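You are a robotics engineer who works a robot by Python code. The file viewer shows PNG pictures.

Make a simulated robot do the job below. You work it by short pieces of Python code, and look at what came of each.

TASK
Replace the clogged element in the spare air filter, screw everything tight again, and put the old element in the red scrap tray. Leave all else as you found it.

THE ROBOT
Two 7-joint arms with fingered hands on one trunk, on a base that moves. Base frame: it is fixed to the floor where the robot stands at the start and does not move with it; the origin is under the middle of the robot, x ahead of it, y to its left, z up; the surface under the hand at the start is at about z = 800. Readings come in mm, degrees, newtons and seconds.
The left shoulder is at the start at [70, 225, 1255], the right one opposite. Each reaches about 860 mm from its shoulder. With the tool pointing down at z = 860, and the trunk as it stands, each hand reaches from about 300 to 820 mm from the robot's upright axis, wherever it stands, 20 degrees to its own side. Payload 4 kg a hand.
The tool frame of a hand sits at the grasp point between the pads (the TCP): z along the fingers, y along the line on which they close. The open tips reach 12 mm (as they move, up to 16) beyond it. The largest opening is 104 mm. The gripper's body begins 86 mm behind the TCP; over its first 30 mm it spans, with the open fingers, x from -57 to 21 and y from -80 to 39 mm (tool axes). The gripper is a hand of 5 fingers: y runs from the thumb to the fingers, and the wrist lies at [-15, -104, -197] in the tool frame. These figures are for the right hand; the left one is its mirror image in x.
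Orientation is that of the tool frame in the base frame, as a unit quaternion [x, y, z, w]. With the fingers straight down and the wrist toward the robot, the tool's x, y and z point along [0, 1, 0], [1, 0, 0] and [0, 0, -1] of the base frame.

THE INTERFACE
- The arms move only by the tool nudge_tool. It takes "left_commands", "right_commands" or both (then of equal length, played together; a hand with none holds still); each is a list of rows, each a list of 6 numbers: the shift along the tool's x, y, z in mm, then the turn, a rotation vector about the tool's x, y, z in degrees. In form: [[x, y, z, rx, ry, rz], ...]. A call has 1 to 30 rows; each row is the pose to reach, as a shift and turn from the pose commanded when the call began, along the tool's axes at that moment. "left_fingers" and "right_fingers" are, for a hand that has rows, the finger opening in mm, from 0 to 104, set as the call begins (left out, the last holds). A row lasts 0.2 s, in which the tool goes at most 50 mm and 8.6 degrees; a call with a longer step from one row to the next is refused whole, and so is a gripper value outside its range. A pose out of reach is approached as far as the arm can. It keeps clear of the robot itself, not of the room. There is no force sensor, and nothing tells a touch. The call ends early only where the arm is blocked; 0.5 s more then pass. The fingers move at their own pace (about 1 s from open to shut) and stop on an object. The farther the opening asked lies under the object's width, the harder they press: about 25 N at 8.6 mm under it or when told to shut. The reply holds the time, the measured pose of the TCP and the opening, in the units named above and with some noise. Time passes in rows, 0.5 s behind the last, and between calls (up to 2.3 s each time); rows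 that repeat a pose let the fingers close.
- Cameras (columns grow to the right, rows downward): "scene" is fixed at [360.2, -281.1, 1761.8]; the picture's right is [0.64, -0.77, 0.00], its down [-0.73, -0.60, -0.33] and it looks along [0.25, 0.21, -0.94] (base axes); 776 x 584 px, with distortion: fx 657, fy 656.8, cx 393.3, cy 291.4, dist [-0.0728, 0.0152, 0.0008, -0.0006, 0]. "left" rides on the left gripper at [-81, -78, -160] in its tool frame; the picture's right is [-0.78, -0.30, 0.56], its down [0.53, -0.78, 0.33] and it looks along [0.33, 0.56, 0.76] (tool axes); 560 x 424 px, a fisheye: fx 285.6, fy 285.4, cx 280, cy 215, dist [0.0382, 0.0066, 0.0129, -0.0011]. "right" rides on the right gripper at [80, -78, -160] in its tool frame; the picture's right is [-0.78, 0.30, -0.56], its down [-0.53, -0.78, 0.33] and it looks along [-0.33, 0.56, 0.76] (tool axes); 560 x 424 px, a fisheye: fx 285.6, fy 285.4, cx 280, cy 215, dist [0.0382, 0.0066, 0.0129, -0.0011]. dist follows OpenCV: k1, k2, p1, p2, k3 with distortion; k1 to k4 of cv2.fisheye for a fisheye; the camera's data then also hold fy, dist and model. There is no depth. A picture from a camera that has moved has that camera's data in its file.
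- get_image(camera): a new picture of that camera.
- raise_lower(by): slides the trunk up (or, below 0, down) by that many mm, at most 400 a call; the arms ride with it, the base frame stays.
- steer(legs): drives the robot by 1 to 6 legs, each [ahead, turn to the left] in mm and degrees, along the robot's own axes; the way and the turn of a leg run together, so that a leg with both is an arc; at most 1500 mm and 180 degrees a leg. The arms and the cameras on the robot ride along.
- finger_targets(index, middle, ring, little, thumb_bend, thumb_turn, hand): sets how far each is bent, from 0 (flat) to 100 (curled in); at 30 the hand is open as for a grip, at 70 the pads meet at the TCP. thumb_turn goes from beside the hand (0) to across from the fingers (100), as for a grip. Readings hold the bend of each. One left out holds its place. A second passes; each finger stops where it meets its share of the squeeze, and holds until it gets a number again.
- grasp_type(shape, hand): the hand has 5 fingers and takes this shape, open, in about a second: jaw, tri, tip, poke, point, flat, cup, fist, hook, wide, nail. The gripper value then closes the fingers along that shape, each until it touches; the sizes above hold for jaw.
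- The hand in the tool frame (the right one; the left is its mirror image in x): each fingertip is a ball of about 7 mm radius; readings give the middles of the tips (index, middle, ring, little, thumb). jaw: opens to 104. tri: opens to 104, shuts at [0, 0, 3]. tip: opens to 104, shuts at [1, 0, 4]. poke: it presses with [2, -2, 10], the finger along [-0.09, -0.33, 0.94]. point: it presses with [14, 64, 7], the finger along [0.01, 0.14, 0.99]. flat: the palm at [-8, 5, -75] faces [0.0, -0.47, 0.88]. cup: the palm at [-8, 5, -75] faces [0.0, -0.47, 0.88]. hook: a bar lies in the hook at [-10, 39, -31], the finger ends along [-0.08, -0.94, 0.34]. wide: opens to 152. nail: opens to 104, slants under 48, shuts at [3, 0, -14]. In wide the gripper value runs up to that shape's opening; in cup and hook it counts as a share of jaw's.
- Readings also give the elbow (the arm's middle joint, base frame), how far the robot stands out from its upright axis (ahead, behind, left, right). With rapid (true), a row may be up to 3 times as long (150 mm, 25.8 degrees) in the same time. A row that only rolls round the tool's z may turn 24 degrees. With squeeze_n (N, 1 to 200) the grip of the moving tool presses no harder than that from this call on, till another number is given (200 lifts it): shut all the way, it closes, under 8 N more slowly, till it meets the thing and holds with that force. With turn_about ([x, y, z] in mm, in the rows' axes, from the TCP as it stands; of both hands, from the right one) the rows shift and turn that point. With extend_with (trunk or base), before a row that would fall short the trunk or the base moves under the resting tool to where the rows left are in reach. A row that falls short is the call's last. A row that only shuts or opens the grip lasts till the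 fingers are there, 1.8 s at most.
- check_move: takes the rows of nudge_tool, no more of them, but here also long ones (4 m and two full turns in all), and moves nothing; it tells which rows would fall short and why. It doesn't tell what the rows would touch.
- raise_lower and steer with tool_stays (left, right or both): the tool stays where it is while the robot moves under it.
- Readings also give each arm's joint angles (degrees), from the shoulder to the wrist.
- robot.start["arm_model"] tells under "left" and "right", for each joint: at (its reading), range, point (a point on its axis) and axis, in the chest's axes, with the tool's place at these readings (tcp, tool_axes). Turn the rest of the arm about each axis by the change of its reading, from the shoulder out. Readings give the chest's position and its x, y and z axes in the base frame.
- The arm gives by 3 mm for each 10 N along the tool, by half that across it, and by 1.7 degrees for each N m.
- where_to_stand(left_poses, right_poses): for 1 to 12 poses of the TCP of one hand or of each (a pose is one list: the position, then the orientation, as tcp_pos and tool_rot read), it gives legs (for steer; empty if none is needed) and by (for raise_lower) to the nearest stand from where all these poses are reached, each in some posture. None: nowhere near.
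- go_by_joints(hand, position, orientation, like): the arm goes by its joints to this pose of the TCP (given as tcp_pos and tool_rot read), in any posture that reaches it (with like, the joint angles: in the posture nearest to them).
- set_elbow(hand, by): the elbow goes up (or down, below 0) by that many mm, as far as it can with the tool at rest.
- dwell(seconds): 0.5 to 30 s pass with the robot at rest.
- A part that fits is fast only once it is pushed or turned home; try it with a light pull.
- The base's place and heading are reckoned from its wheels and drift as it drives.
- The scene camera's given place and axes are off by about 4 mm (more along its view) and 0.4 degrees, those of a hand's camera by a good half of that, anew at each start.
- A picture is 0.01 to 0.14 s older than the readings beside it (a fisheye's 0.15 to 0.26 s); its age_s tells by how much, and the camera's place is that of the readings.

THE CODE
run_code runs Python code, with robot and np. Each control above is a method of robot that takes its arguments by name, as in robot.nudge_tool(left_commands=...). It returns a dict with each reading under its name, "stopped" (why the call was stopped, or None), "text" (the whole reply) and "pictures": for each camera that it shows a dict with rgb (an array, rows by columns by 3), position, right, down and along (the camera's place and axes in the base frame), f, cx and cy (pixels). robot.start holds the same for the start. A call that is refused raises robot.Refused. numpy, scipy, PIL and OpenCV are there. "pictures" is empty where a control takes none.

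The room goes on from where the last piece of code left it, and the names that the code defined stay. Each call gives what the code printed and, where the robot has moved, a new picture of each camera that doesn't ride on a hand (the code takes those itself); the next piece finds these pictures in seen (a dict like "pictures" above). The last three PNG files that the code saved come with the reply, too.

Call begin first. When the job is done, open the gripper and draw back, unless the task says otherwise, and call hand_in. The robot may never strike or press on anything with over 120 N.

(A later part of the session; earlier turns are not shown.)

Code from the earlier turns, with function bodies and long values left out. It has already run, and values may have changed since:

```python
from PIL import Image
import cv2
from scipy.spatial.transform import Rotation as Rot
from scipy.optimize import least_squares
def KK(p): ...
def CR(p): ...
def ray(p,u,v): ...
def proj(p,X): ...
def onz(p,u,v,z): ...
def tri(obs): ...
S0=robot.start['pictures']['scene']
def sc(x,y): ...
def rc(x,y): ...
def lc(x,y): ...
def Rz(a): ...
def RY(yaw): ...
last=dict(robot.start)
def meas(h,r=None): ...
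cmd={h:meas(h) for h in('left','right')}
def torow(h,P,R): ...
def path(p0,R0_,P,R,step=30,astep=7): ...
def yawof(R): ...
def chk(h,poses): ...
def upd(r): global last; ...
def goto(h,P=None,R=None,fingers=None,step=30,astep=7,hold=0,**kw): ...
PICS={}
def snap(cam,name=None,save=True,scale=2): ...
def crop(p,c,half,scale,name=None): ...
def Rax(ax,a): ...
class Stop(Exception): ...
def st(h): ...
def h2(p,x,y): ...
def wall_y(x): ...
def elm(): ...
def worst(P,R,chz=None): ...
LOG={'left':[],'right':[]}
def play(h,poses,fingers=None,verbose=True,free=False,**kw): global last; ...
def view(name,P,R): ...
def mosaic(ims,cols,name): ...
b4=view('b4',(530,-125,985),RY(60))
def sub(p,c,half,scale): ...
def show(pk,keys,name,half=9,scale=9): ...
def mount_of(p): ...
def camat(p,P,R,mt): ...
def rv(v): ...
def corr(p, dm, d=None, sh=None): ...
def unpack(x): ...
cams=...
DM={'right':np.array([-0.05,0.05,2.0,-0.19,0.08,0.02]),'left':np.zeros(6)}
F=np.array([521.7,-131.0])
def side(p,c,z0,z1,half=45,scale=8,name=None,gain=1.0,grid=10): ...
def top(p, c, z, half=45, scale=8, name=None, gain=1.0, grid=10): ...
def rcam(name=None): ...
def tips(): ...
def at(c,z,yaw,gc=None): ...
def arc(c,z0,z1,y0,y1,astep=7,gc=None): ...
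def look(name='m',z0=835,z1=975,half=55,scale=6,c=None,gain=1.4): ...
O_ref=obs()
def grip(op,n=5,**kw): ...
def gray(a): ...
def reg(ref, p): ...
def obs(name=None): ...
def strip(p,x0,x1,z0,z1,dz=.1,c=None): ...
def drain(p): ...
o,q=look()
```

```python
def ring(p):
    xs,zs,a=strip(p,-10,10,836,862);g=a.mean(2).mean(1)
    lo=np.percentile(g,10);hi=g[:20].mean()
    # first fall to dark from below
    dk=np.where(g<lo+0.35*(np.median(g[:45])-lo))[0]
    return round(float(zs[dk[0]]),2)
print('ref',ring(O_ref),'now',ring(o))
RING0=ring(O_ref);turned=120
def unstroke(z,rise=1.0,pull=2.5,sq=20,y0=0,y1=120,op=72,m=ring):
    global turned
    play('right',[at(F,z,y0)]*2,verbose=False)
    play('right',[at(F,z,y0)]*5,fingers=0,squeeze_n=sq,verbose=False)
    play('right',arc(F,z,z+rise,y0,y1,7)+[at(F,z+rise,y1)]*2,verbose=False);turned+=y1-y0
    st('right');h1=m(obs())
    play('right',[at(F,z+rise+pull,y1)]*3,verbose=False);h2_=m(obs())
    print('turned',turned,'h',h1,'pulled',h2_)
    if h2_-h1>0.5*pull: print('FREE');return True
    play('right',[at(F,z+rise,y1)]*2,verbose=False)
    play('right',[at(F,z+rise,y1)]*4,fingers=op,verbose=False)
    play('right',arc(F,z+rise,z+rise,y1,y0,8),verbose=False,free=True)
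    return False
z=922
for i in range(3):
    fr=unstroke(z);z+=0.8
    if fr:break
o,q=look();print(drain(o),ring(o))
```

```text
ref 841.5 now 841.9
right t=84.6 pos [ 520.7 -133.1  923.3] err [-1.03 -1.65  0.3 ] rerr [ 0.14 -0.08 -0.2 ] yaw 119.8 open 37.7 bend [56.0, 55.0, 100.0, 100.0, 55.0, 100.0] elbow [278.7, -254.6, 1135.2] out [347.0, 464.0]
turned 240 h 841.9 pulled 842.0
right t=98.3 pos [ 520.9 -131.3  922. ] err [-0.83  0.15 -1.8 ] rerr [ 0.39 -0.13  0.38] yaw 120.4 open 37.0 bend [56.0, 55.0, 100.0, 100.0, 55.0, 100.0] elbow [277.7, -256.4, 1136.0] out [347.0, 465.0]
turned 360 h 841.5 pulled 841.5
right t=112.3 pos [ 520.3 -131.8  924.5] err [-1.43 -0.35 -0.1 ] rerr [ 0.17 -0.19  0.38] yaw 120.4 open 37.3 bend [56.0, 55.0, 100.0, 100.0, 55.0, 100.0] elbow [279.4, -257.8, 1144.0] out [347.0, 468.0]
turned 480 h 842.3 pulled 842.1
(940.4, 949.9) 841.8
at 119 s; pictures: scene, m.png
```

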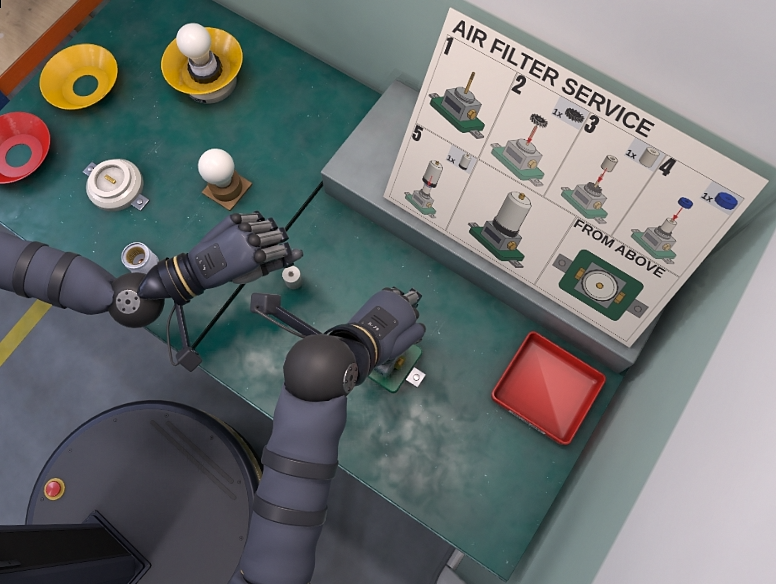

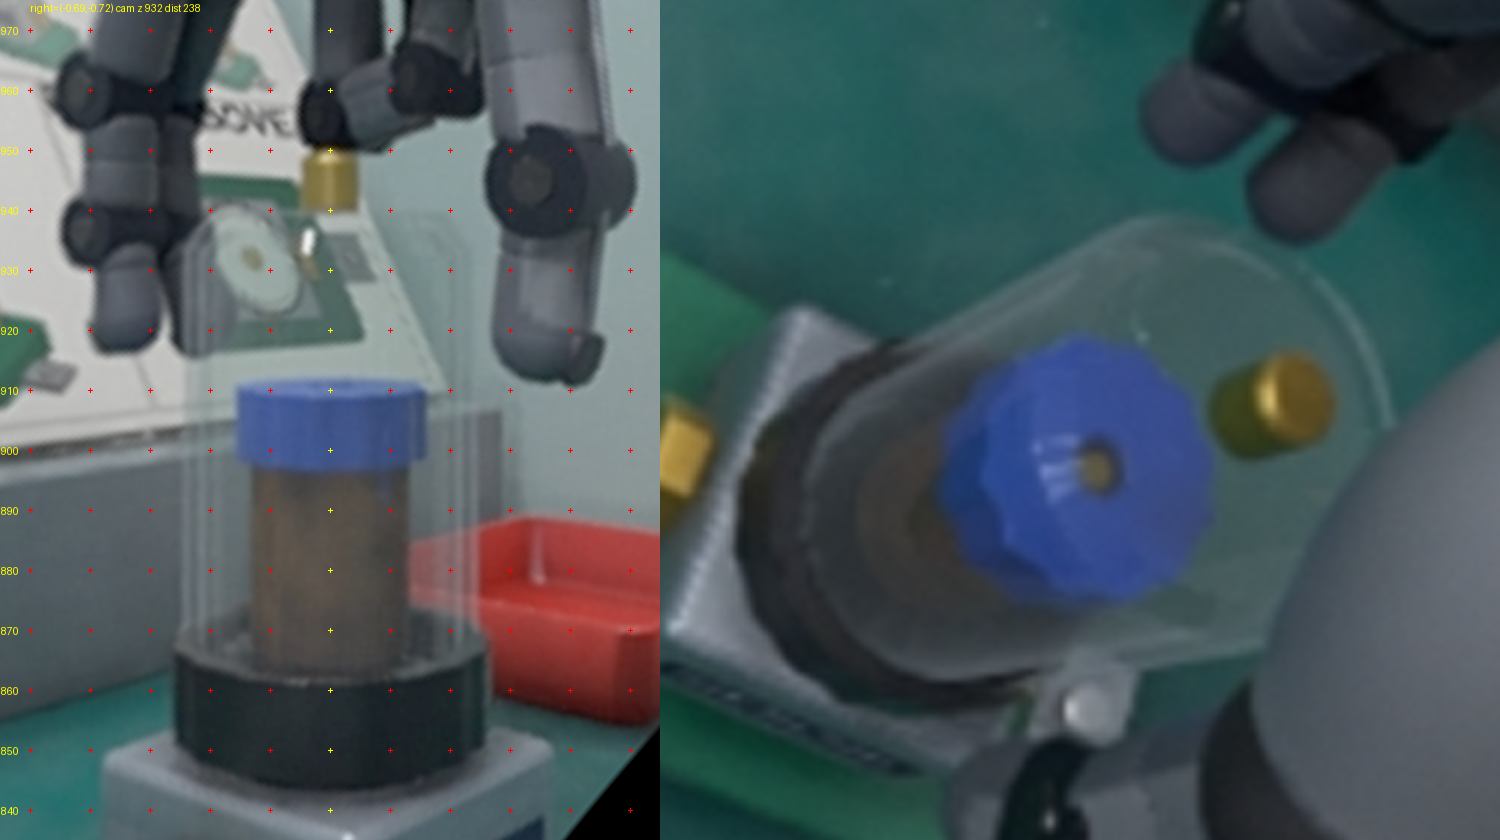

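```python
def dh(p):
    d=drain(p);return None if d is None else round(d[0]-937.8,2)
z=924
for i in range(3):
    fr=unstroke(z,rise=.8,y0=-25,y1=95,m=dh);z+=0.67
    if fr:break
o,q=look();print(drain(o))
```

```text
Traceback (most recent call last):
  File "code28", line 6, in <module>
    fr=unstroke(z,rise=.8,y0=-25,y1=95,m=dh);z+=0.67
  File "code27", line 12, in unstroke
    play('right',[at(F,z,y0)]*2,verbose=False)
    ~~~~^^^^^^^^^^^^^^^^^^^^^^^^^^^^^^^^^^^^^^
  File "code11", line 14, in play
    out=robot.nudge_tool(**a); last=out
Refused: row 1 steps farther than a row can; nothing moved
at 119 s; pictures: scene
```

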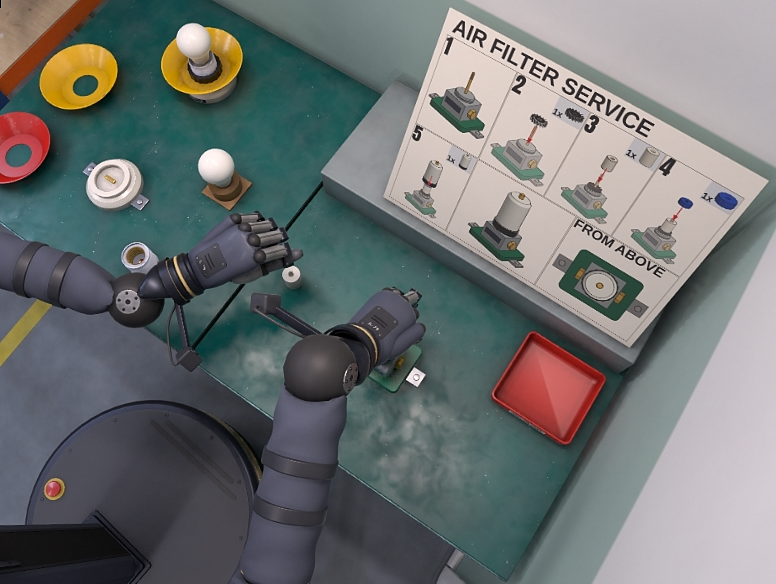

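```python
z=924
play('right',arc(F,z,z,0,-25,8),free=True)
for i in range(3):
    fr=unstroke(z,rise=.8,y0=-25,y1=95,m=dh);z+=0.67
    if fr:break
o,q=look();print(drain(o))
```

```text
right t=120.1 pos [ 522.8 -130.4  924.7] err [1.38 0.25 0.7 ] rerr [ 0.28 -0.23 -0.07] yaw -25.1 open 73.9 bend [42.0, 43.0, 95.0, 96.0, 41.0, 99.0] elbow [146.1, -221.6, 1034.9] out [347.0, 427.0]
right t=127.5 pos [ 520.6 -132.5  923.7] err [-0.94 -1.08 -1.1 ] rerr [0.46 0.02 0.04] yaw 95.0 open 36.8 bend [55.0, 55.0, 100.0, 100.0, 55.0, 100.0] elbow [239.6, -287.5, 1126.0] out [347.0, 498.0]
turned 600 h 3.4 pulled 3.6
right t=141.1 pos [ 520.  -131.6  925.7] err [-1.54 -0.18  0.23] rerr [ 0.23 -0.1  -0.07] yaw 94.9 open 38.3 bend [55.0, 55.0, 100.0, 100.0, 55.0, 100.0] elbow [241.9, -292.3, 1133.0] out [347.0, 502.0]
turned 720 h 4.1 pulled 4.3
right t=154.7 pos [ 520.8 -131.4  926. ] err [-0.74  0.02 -0.14] rerr [0.11 0.   0.04] yaw 95.0 open 38.1 bend [55.0, 55.0, 100.0, 100.0, 55.0, 100.0] elbow [243.1, -297.0, 1136.6] out [347.0, 505.0]
turned 840 h 4.7 pulled 4.8
(942.4, 951.5)
at 161 s; pictures: scene, m.png
```

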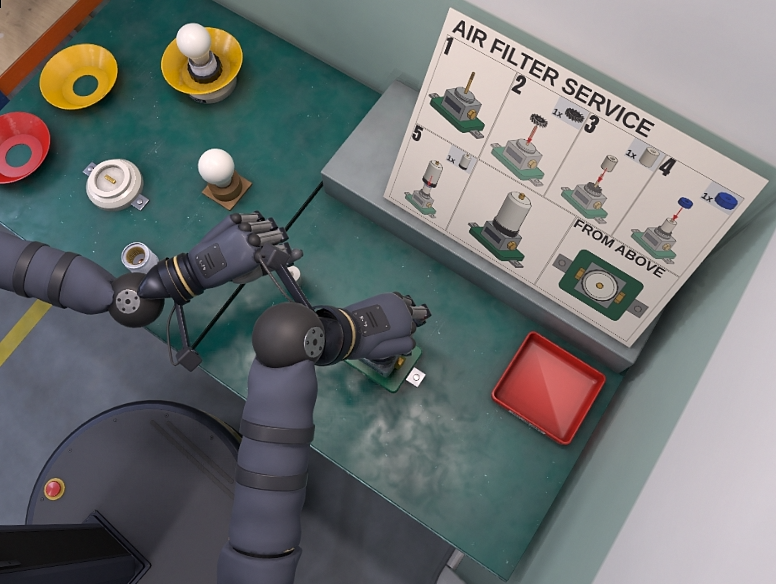

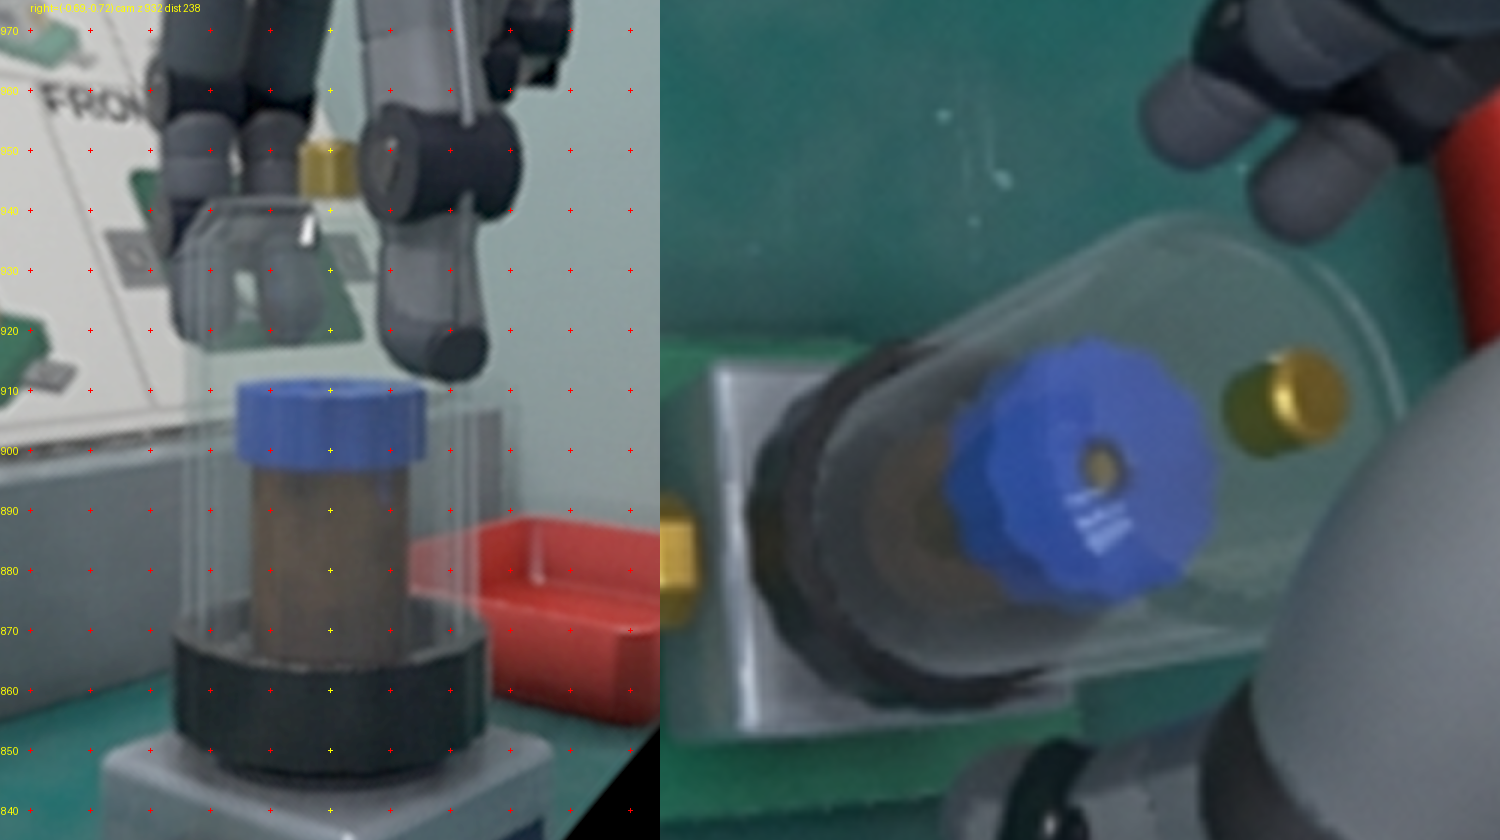

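```python
for i in range(4):
    fr=unstroke(z,rise=.8,y0=-25,y1=95,m=dh);z+=0.67
    if fr:break
o,q=look();print(drain(o))
```

```text
right t=168.8 pos [ 520.7 -132.3  926.1] err [-0.84 -0.88 -0.71] rerr [ 0.12 -0.11 -0.07] yaw 94.9 open 36.4 bend [56.0, 55.0, 100.0, 100.0, 55.0, 100.0] elbow [242.0, -296.9, 1137.2] out [347.0, 508.0]
turned 960 h 5.2 pulled 5.5
right t=183.2 pos [ 521.5 -131.   928.3] err [-0.04  0.42  0.82] rerr [ 0.24 -0.22 -0.07] yaw 94.9 open 36.4 bend [56.0, 55.0, 100.0, 100.0, 57.0, 100.0] elbow [243.2, -299.4, 1145.5] out [347.0, 510.0]
turned 1080 h 7.1 pulled 7.5
right t=197.1 pos [ 522.2 -130.1  928.4] err [0.66 1.32 0.25] rerr [-0.34 -0.01  0.04] yaw 95.0 open 36.8 bend [57.0, 56.0, 100.0, 100.0, 55.0, 100.0] elbow [244.1, -302.1, 1148.5] out [347.0, 512.0]
turned 1200 h 8.7 pulled 10.4
FREE
(948.3, 955.9)
at 198 s; pictures: scene, m.png
```

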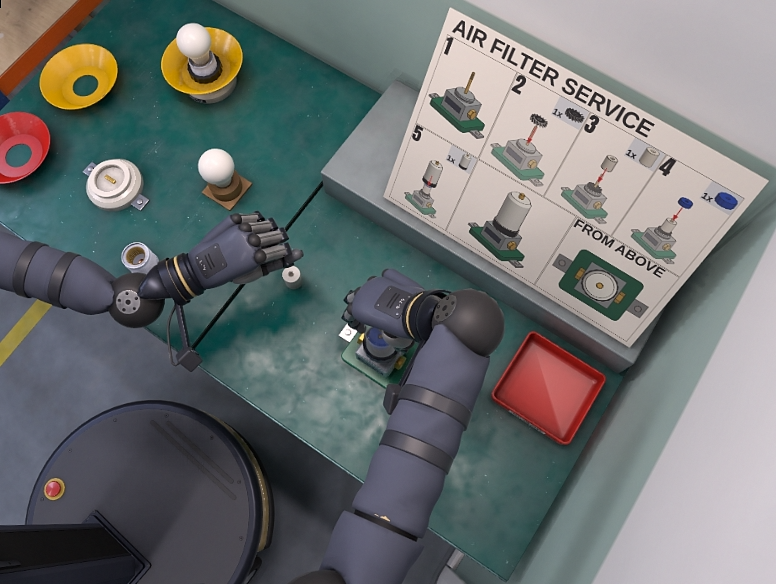

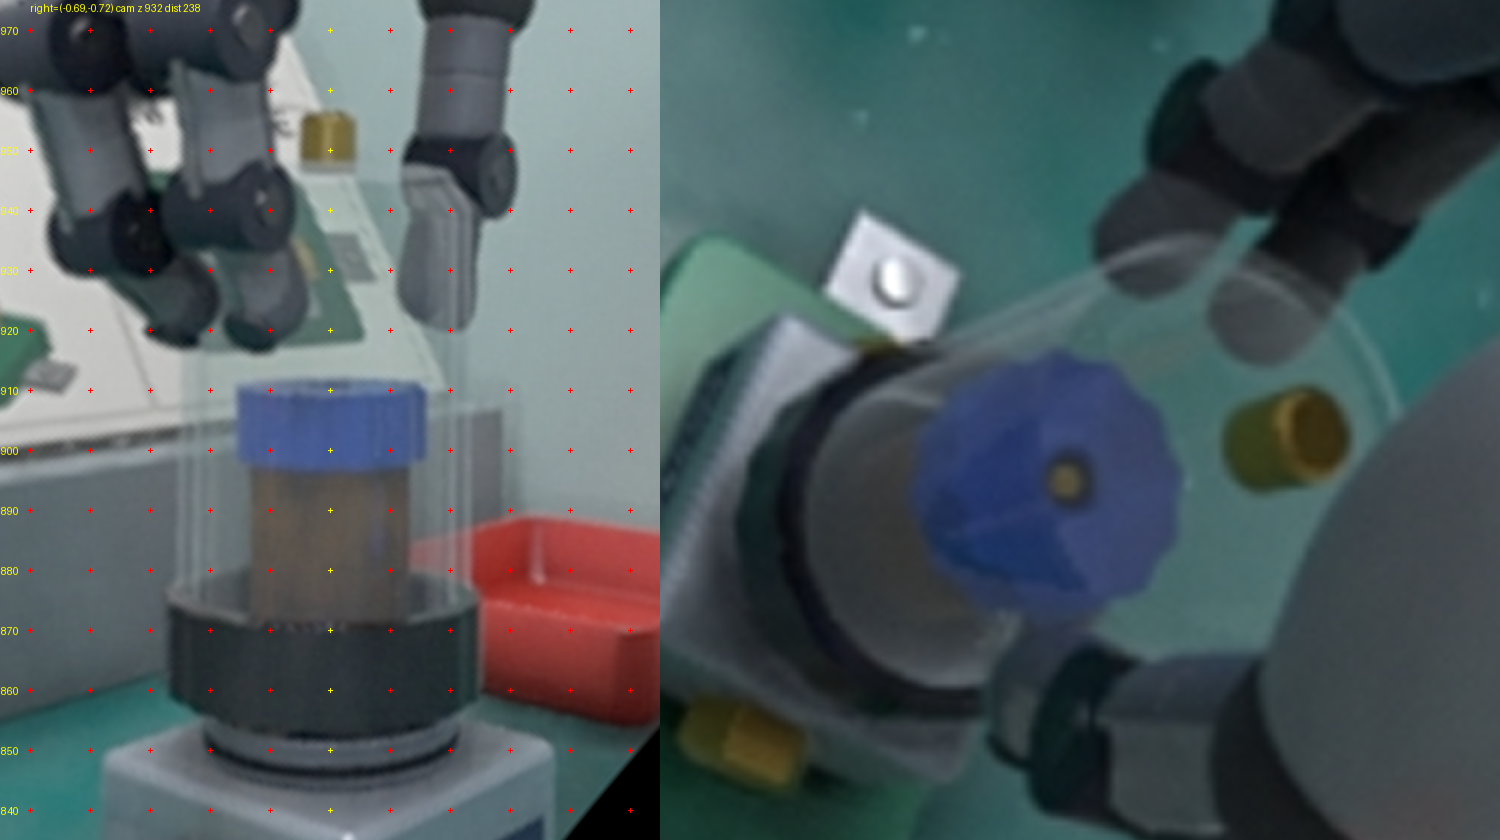

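```python
print(cmd['right'][0])
goto('right',*at(F,950,95),step=4,hold=1)
o,q=look('m0')
goto('right',*at(F,1005,95),step=8,hold=2)
o,q=look('m1',z0=835,z1=975)
for c in[(440,-230),(450,-260),(480,-270),(430,-120),(600,-230)]:
    print(c,[(worst(*at(c,870,y))[0],worst(*at(c,1005,y))[0]) for y in(-40,-20,0,20,40,95)])
```

```text
[ 521.54 -131.42  930.65]
right t=199.1 pos [ 521.6 -130.5  949.3] err [ 0.06  0.92 -0.7 ] rerr [-0.23 -0.01 -0.07] yaw 94.9 open 36.7 bend [57.0, 57.0, 100.0, 100.0, 55.0, 100.0] elbow [243.0, -310.1, 1156.8] out [347.0, 518.0]
right t=201.0 pos [ 521.5 -131.2 1003.6] err [-0.04  0.22 -1.4 ] rerr [-0.34 -0.01 -0.07] yaw 94.9 open 36.7 bend [57.0, 57.0, 100.0, 100.0, 55.0, 100.0] elbow [248.9, -316.5, 1177.4] out [348.0, 529.0]
(440, -230) [(103, 83), (92, 76), (86, 74), (83, 73), (84, 74), (108, 86)]
(450, -260) [(98, 80), (89, 75), (84, 73), (82, 73), (84, 74), (111, 87)]
(480, -270) [(103, 83), (93, 77), (88, 75), (87, 74), (90, 75), (127, 97)]
(430, -120) [(148, 125), (127, 104), (111, 89), (102, 82), (99, 80), (121, 97)]
(600, -230) [(161, 130), (144, 115), (134, 107), (134, 105), (145, 112), (999, 190)]
at 201 s; pictures: scene, m0.png, m1.png
```

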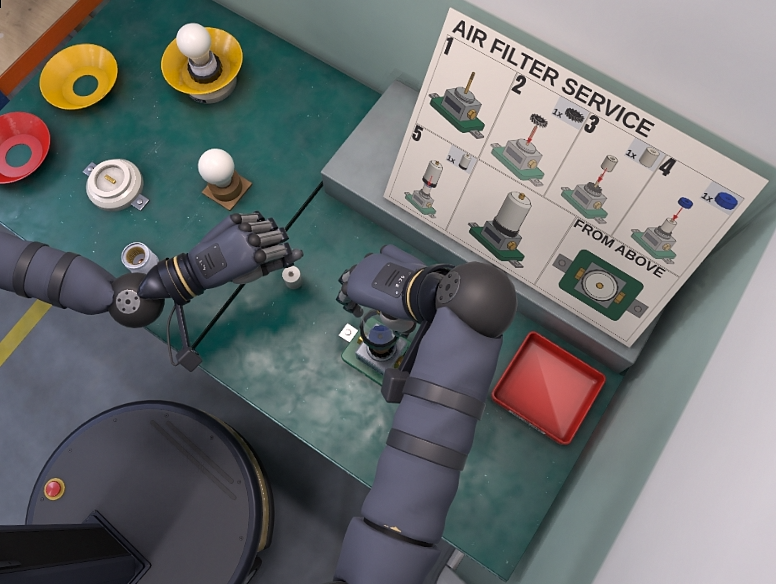

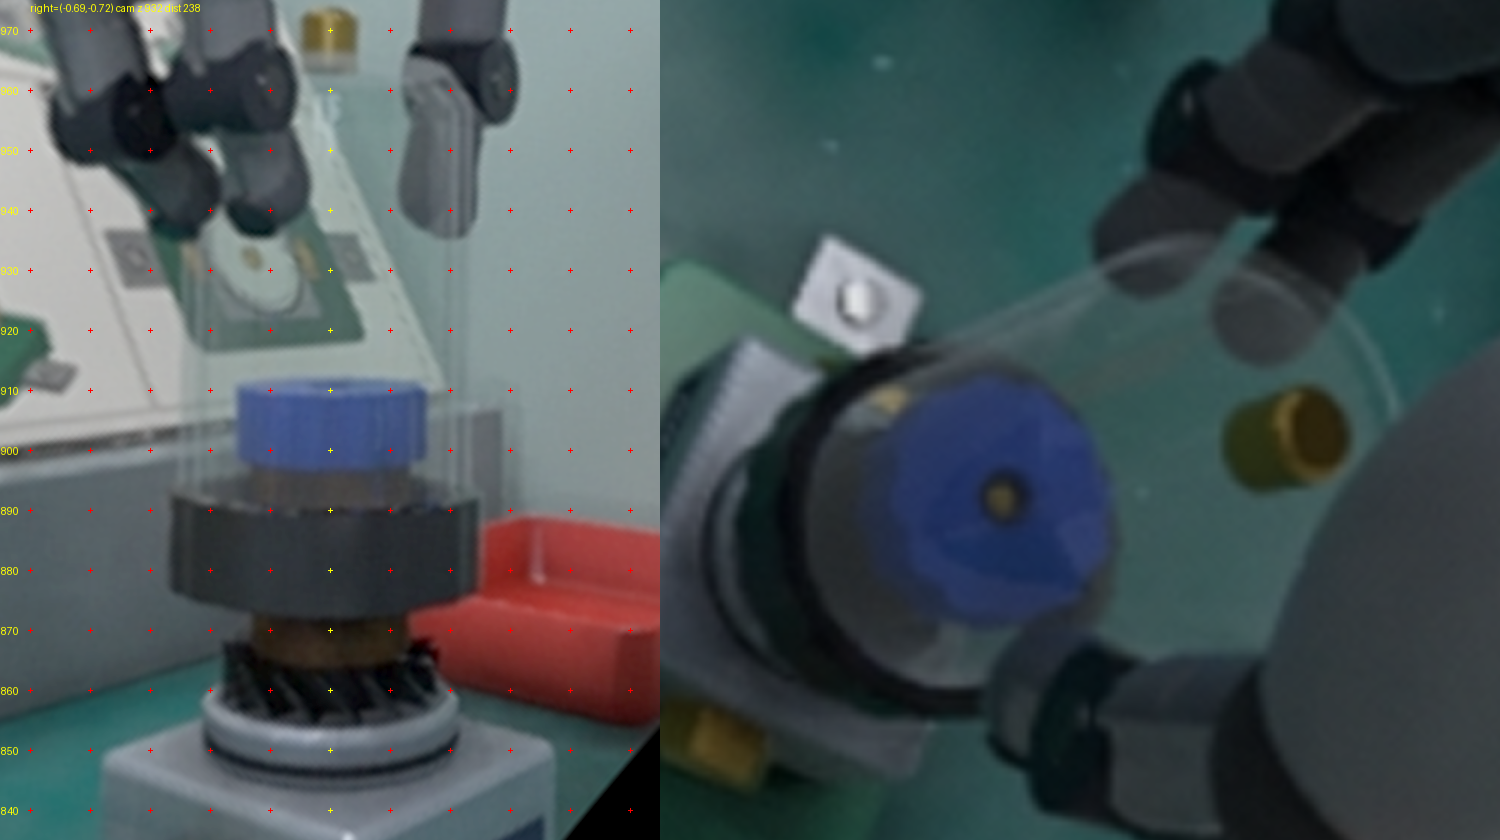

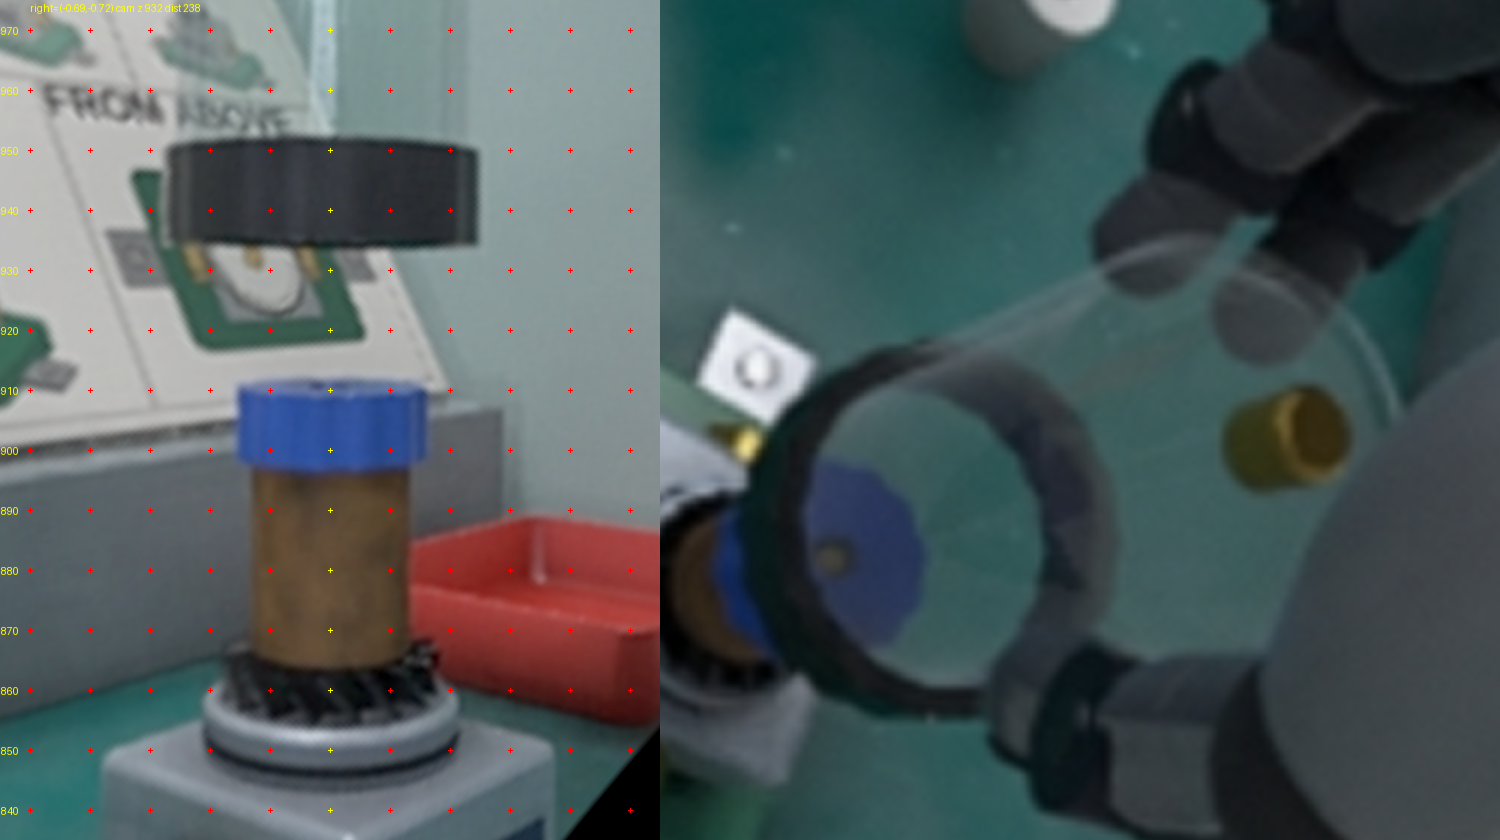

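```python
# scene -> present frame check
S=seen['scene']
print('scene est: el',onz(*sc(187,205),832),'bl',onz(*sc(527,552),807),'br',onz(S0,416,377,807))
for uv in[(533,332),(606,376),(567,445),(492,397)]: print('tray',onz(S0,*uv,835))
print('tray R',tri([(S0,)+(533,332),h2(corr(b4,DM['right']),2*322,2*396)]))
PB=np.array([612,-205.])
play('right',arc(F,1005,1005,95,20,6),free=True)
goto('right',*at(PB,1005,20),step=20,free=True)
goto('right',*at(PB,885,20),step=20,hold=2,free=True)
q=rcam('r');Image.fromarray(q['rgb']).resize((1120,848),Image.LANCZOS).save('r.png')
```

```text
scene est: el [530.91  62.83 832.  ] bl [521.59 -56.99 807.  ] br [ 533.81 -180.26  807.  ]
tray [ 690.21 -273.3   835.  ]
tray [ 704.48 -393.72  835.  ]
tray [ 588.22 -406.18  835.  ]
tray [ 575.2  -284.49  835.  ]
tray R (array([ 684.05, -278.78,  836.4 ]), [np.float64(7.623436668420095), np.float64(7.623436668420182)])
Traceback (most recent call last):
  File "code32", line 8, in <module>
    play('right',arc(F,1005,1005,95,20,6),free=True)
    ~~~~^^^^^^^^^^^^^^^^^^^^^^^^^^^^^^^^^^^^^^^^^^^^
  File "code11", line 8, in play
    if m<100: raise Stop('elbow margin %d'%m)
              ^^^^^^^^^^^^^^^^^^^^^^^^^^^^^^^
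Stop: elbow margin 98
at 201 s; pictures: none, as the robot has not moved
```

```python
def play(h,poses,fingers=None,verbose=True,free=False,**kw):
    global last
    out=None
    if h=='right':
        m=min(worst(P,R)[0] for P,R in poses)
        if m<90: raise Stop('elbow margin %d'%m)
    for i in range(0,len(poses),30):
        ch=poses[i:i+30]
        a={h+'_commands':[[float(x) for x in torow(h,P,R)] for P,R in ch]}
        if fingers is not None: a[h+'_fingers']=float(fingers)
        a.update(kw)
        out=robot.nudge_tool(**a); last=out
        if out['stopped']:
            cmd[h]=meas(h); LOG[h].clear(); print(out['text']); raise Stop(out['stopped'])
        cmd[h]=(np.array(ch[-1][0],float),ch[-1][1])
    if free: LOG[h].append((cmd[h],meas(h)))
    if verbose: st(h)
    return out
TR=np.array([633,-352.])
goto('right',*at(PB,1005,20),step=20,astep=6,free=True)
goto('right',*at(PB,885,20),step=20,hold=2,free=True)
q=rcam('r');Image.fromarray(q['rgb']).resize((1120,848),Image.LANCZOS).save('r.png')
```

```text
right t=204.1 pos [ 613.  -206.  1005.1] err [ 1.44 -1.05  0.1 ] rerr [ 0.09 -0.07 -0.05] yaw 20.0 open 36.7 bend [57.0, 57.0, 100.0, 100.0, 55.0, 100.0] elbow [220.4, -341.8, 1171.7] out [348.0, 548.0]
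right t=205.9 pos [ 611.4 -204.9  883.1] err [-0.16  0.05 -1.9 ] rerr [0.16 0.03 0.11] yaw 20.1 open 36.7 bend [57.0, 57.0, 100.0, 100.0, 55.0, 100.0] elbow [219.8, -309.8, 1135.3] out [348.0, 521.0]
at 206 s; pictures: scene, r.png
```

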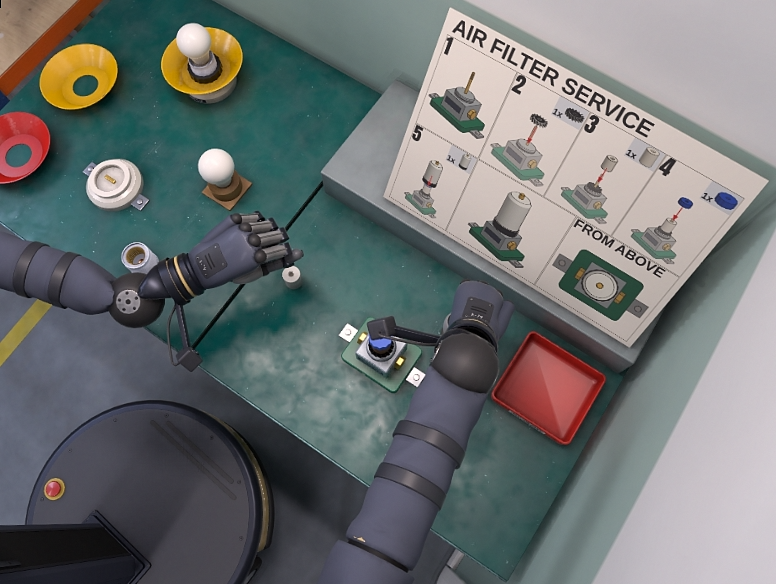

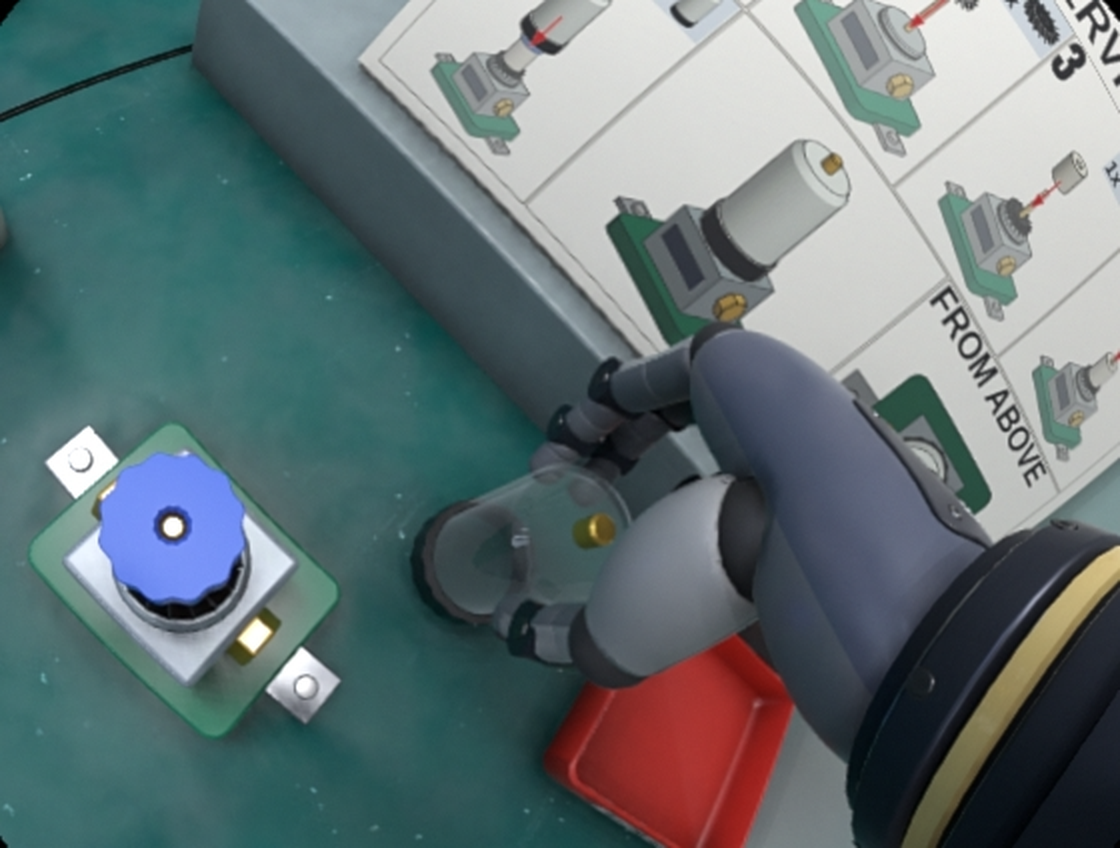

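```python
RT=PICS['r']
def patch(p,c,z,half,res=.6):
    xs=np.arange(-half,half,res)
    X=np.stack(np.broadcast_arrays(c[0]-xs[:,None],c[1]-xs[None,:],np.array(float(z))),-1)
    uv=proj(p,X.reshape(-1,3)).reshape(len(xs),len(xs),2).astype(np.float32)
    a=cv2.remap(p['rgb'].astype(np.float32).mean(2),uv[...,0],uv[...,1],cv2.INTER_CUBIC)
    a=cv2.GaussianBlur(a,(0,0),1)-cv2.GaussianBlur(a,(0,0),6);return (a-a.mean())/a.std()
for c in[(620,-60),(440,-40),(440,-220),(590,30)]:
  for n1,n2 in(('b2','b4'),('b3','b4'),('b3','b5'),('b2','b5')):
    zs=np.arange(790,812,.5);cc=[(patch(cams[n1],c,z,30)*patch(cams[n2],c,z,30)).mean() for z in zs]
    if max(cc)>.35: print(c,n1,n2,zs[np.argmax(cc)],round(float(max(cc)),2))
top(RT,F,910.8,25,16,name='m',grid=5);
```

```text
(620, -60) b3 b4 804.5 0.67
(440, -40) b3 b4 800.5 0.9
(440, -40) b3 b5 801.0 0.56
(590, 30) b3 b4 803.0 0.72
(590, 30) b3 b5 799.5 0.51
at 206 s; pictures: m.png
```

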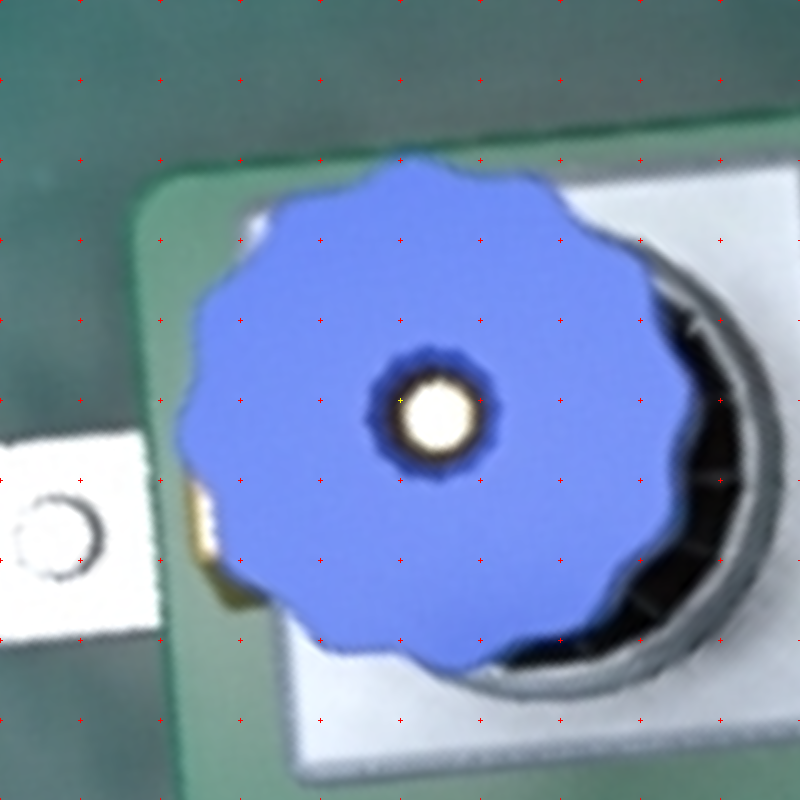

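```python
goto('right',*at(PB,875,20),step=4,hold=1)
for z in(873,871.5,870):
    goto('right',*at(PB,z,20),hold=2);q=rcam();print('cam z',q['position'][2]-z)
Bq=q
grip(72,5)
q=rcam('bpark')
goto('right',*at(PB,950,20),step=12,hold=2,free=True)
q2=rcam('bpark2')
mosaic([sub(x,(262,272),75,4) for x in(Bq,q,q2)],3,'m')
```

```text
right t=206.8 pos [ 613.1 -206.1  876.1] err [ 1.54 -1.15  1.1 ] rerr [ 0.09 -0.07  0.11] yaw 20.1 open 36.7 bend [57.0, 57.0, 100.0, 100.0, 55.0, 100.0] elbow [220.8, -309.7, 1129.4] out [348.0, 519.0]
right t=207.5 pos [ 611. -205.  873.] err [-0.56 -0.05  0.  ] rerr [ 0.25 -0.04 -0.05] yaw 20.0 open 35.2 bend [58.0, 57.0, 100.0, 100.0, 55.0, 100.0] elbow [218.4, -309.2, 1131.3] out [348.0, 518.0]
cam z 157.43414347437692
right t=208.4 pos [ 610.3 -205.5  871.2] err [-1.26 -0.55 -0.3 ] rerr [ 0.25 -0.04 -0.05] yaw 20.0 open 35.5 bend [58.0, 57.0, 100.0, 100.0, 55.0, 100.0] elbow [219.5, -307.4, 1131.4] out [348.0, 517.0]
cam z 156.63692480520513
right t=209.1 pos [ 610.6 -205.7  870.9] err [-0.96 -0.75  0.9 ] rerr [ 0.09 -0.07 -0.05] yaw 20.0 open 35.5 bend [58.0, 57.0, 100.0, 100.0, 55.0, 100.0] elbow [218.7, -306.3, 1128.1] out [348.0, 517.0]
cam z 157.93697064358503
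right t=211.1 pos [ 612.3 -204.6  869.9] err [ 0.74  0.35 -0.1 ] rerr [ 0.19 -0.13 -0.05] yaw 20.0 open 72.9 bend [42.0, 42.0, 95.0, 96.0, 42.0, 99.0] elbow [218.7, -306.3, 1128.1] out [348.0, 517.0]
  tips [  9.   42.7   3.2  -8.9  42.9   3.6  -0.4 -44.4   2. ]
right t=213.0 pos [ 612.2 -205.   951.5] err [ 0.64 -0.05  1.5 ] rerr [ 0.19 -0.13 -0.05] yaw 20.0 open 72.9 bend [42.0, 42.0, 95.0, 96.0, 42.0, 99.0] elbow [214.4, -327.9, 1155.3] out [348.0, 538.0]
at 213 s; pictures: scene, m.png
```

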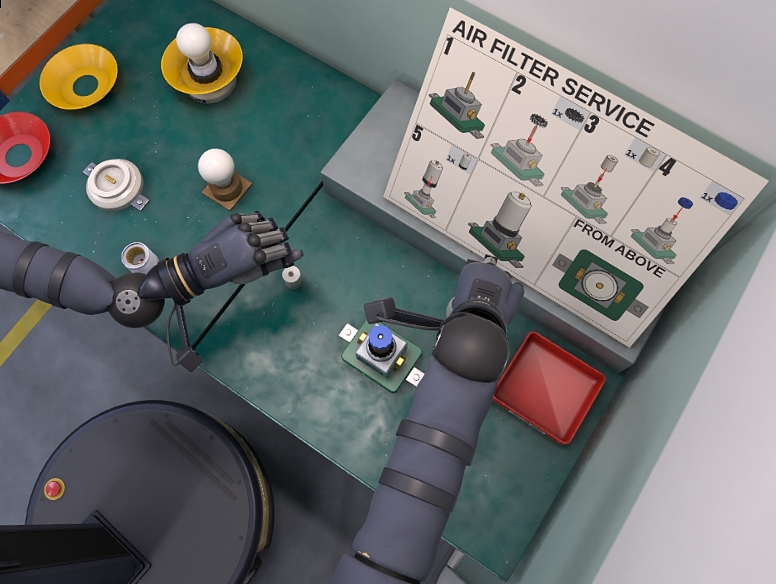

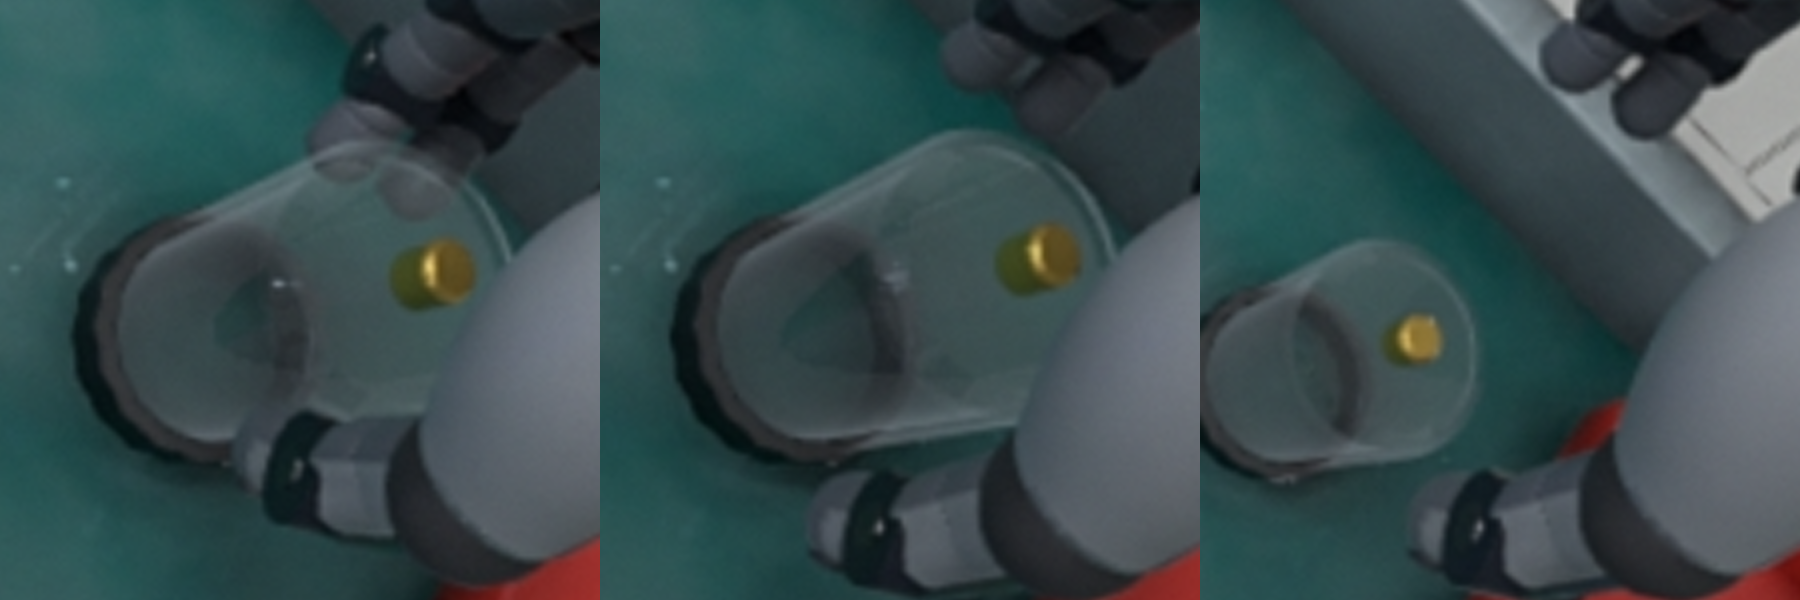

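```python
def blue_hole(p,guess,z):
    # centroid of the non-blue hole in the nut's top, in pixels
    a=p['rgb'].astype(np.float32);u,v=np.round(guess).astype(int);h=9
    w=a[v-h:v+h+1,u-h:u+h+1];b=w[...,2]-0.5*(w[...,0]+w[...,1])
    b=cv2.resize(b,None,fx=8,fy=8,interpolation=cv2.INTER_CUBIC)
    ref=np.percentile(b,70);m=(b<0.55*ref).astype(np.uint8)
    n,lab,stt,cen=cv2.connectedComponentsWithStats(m)
    i=1+np.argmin(np.linalg.norm(cen[1:]-(h*8+3.5),axis=1));c=(cen[i]+.5)/8-.5
    return np.array([u-h+c[0],v-h+c[1]])
goto('right',*at(F,950,20),free=True,fingers=52)
goto('right',*at(F,912,20),step=10,free=True)
D=[];ims=[];y=20
for yw in(-25,5,35,65,95,120,50,-10):
    play('right',arc(F,912,912,y,yw,8)+[at(F,912,yw)]*2,free=True,verbose=False);y=yw
    q=rcam();uv=blue_hole(q,proj(q,[*F,910.5])[0],910.5);D.append((yw,uv,q,cmd['right']))
    print(yw,uv,onz(q,*uv,910.5)[:2]-F);ims.append(sub(q,uv,40,5))
mosaic(ims,4,'m')
```

```text
right t=214.3 pos [ 521.6 -130.1  949. ] err [ 0.34  0.85 -1.  ] rerr [ 0.03 -0.16 -0.05] yaw 20.0 open 51.2 bend [50.0, 50.0, 95.0, 96.0, 51.0, 100.0] elbow [168.1, -350.9, 1148.5] out [348.0, 564.0]
right t=215.4 pos [ 521.8 -130.2  911.2] err [ 0.54  0.75 -0.8 ] rerr [0.07 0.09 0.04] yaw 20.0 open 51.0 bend [50.0, 50.0, 95.0, 96.0, 51.0, 100.0] elbow [168.8, -344.0, 1133.6] out [348.0, 555.0]
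-25 [276.   267.05] [ 0.93 -0.03]
5 [274.69 267.93] [ 0.2  -0.57]
35 [273.92 268.75] [-1.92  0.39]
65 [273.05 267.6 ] [-0.03  1.87]
95 [271.75 268.23] [-2.49 -0.86]
120 [271.83 266.4 ] [-0.95 -0.17]
50 [274.06 268.64] [-1.61  0.03]
-10 [276.11 267.45] [ 0.79 -0.8 ]
at 228 s; pictures: scene, m.png
```

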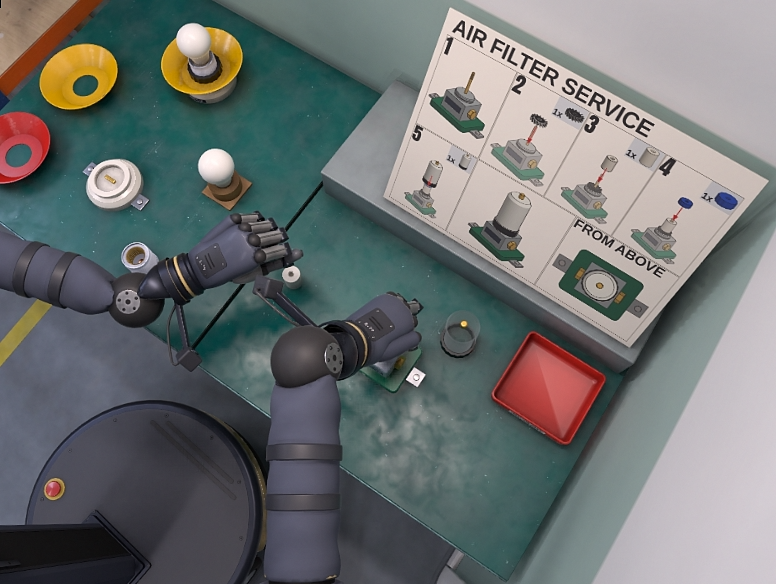

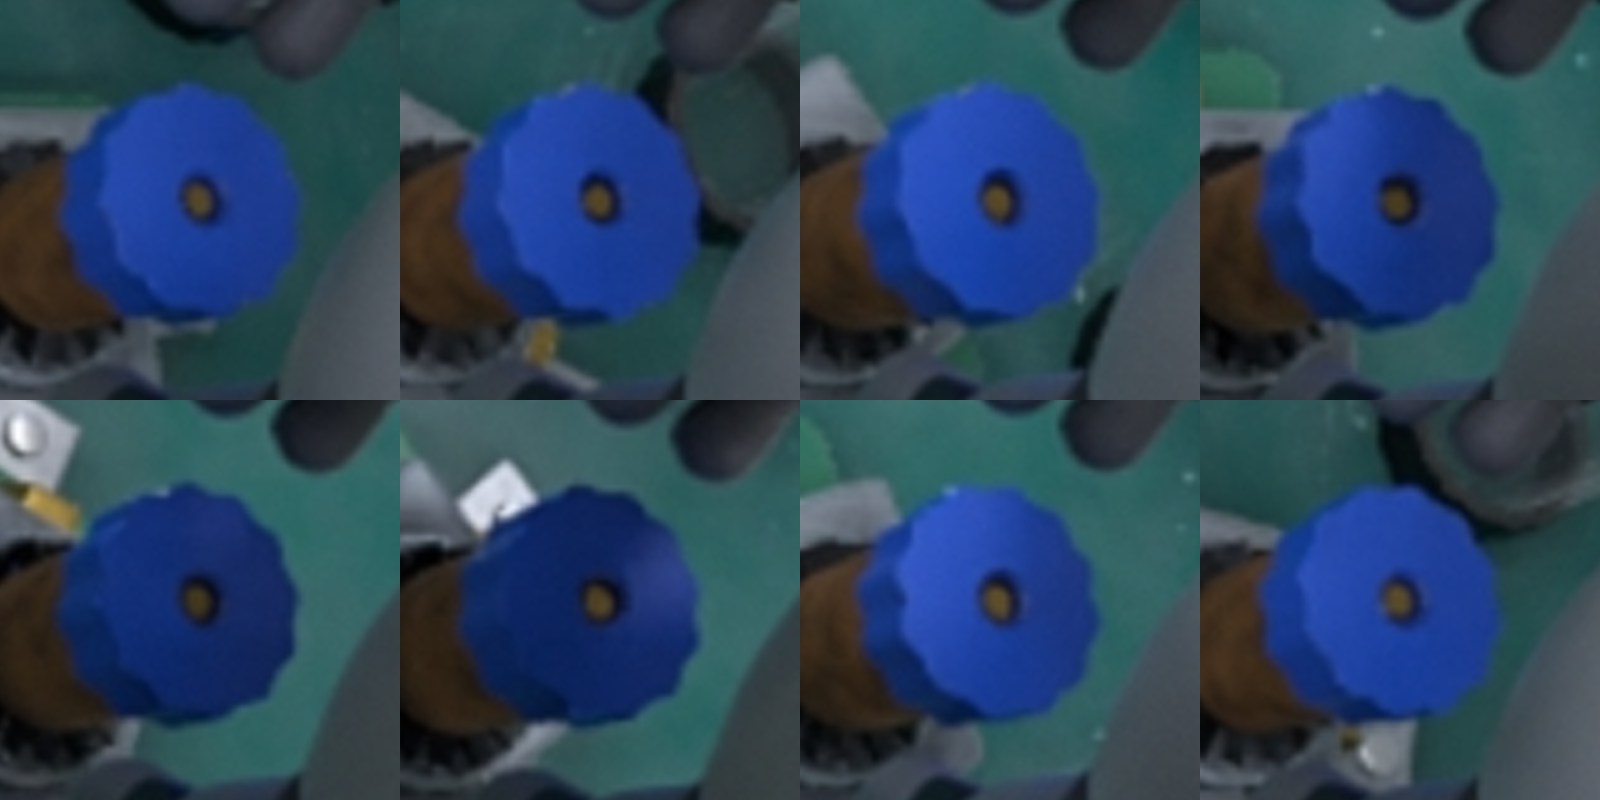

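```python
# mean mount from all corrected pictures against commanded poses
allq=[(d[2],d[3]) for d in D]+[(corr(PICS[n],DM['right']),PICS[n]['cmd']) for n in('b1','b2','b3','b4','b5')]
mp=np.array([R.T@(q['position']-P) for q,(P,R) in allq]);print(mp.mean(0),mp.std(0))
mR=(mp.mean(0),Rot.from_matrix([R.T@CR(q).T for q,(P,R) in allq]).mean().as_matrix())
def res(x):
    mt=(mR[0]+np.r_[x[2:4],0],mR[1])
    return np.concatenate([proj(camat(q,P,R,mt),[x[0],x[1],910.5])[0]-uv for yw,uv,q,(P,R) in D])
s=least_squares(res,[*F,0,0]);print(s.x,s.x[:2]-F,s.fun.reshape(-1,2))
e=np.array([m[0]-c[0] for c,m in LOG['right']]);print(len(e),e.mean(0),e.std(0))
er=np.array([Rot.from_matrix(m[1]@c[1].T).as_rotvec(degrees=True) for c,m in LOG['right']]);print(er.mean(0),er.std(0))
```

```text
[  80.55  -76.79 -157.31] [0.83 0.65 0.61]
[ 521.1  -132.68   -1.26   -0.78] [-0.6  -1.68] [[-0.17 -0.08]
 [ 0.56  0.1 ]
 [ 0.33 -0.21]
 [ 0.04  0.76]
 [ 0.35 -0.7 ]
 [-0.24  0.11]
 [-0.39 -0.1 ]
 [-0.49  0.11]]
33 [ 0.55  0.23 -0.18] [0.61 0.78 0.78]
[ 0.06 -0.18 -0.03] [0.16 0.15 0.15]
at 228 s; pictures: none, as the robot has not moved
```

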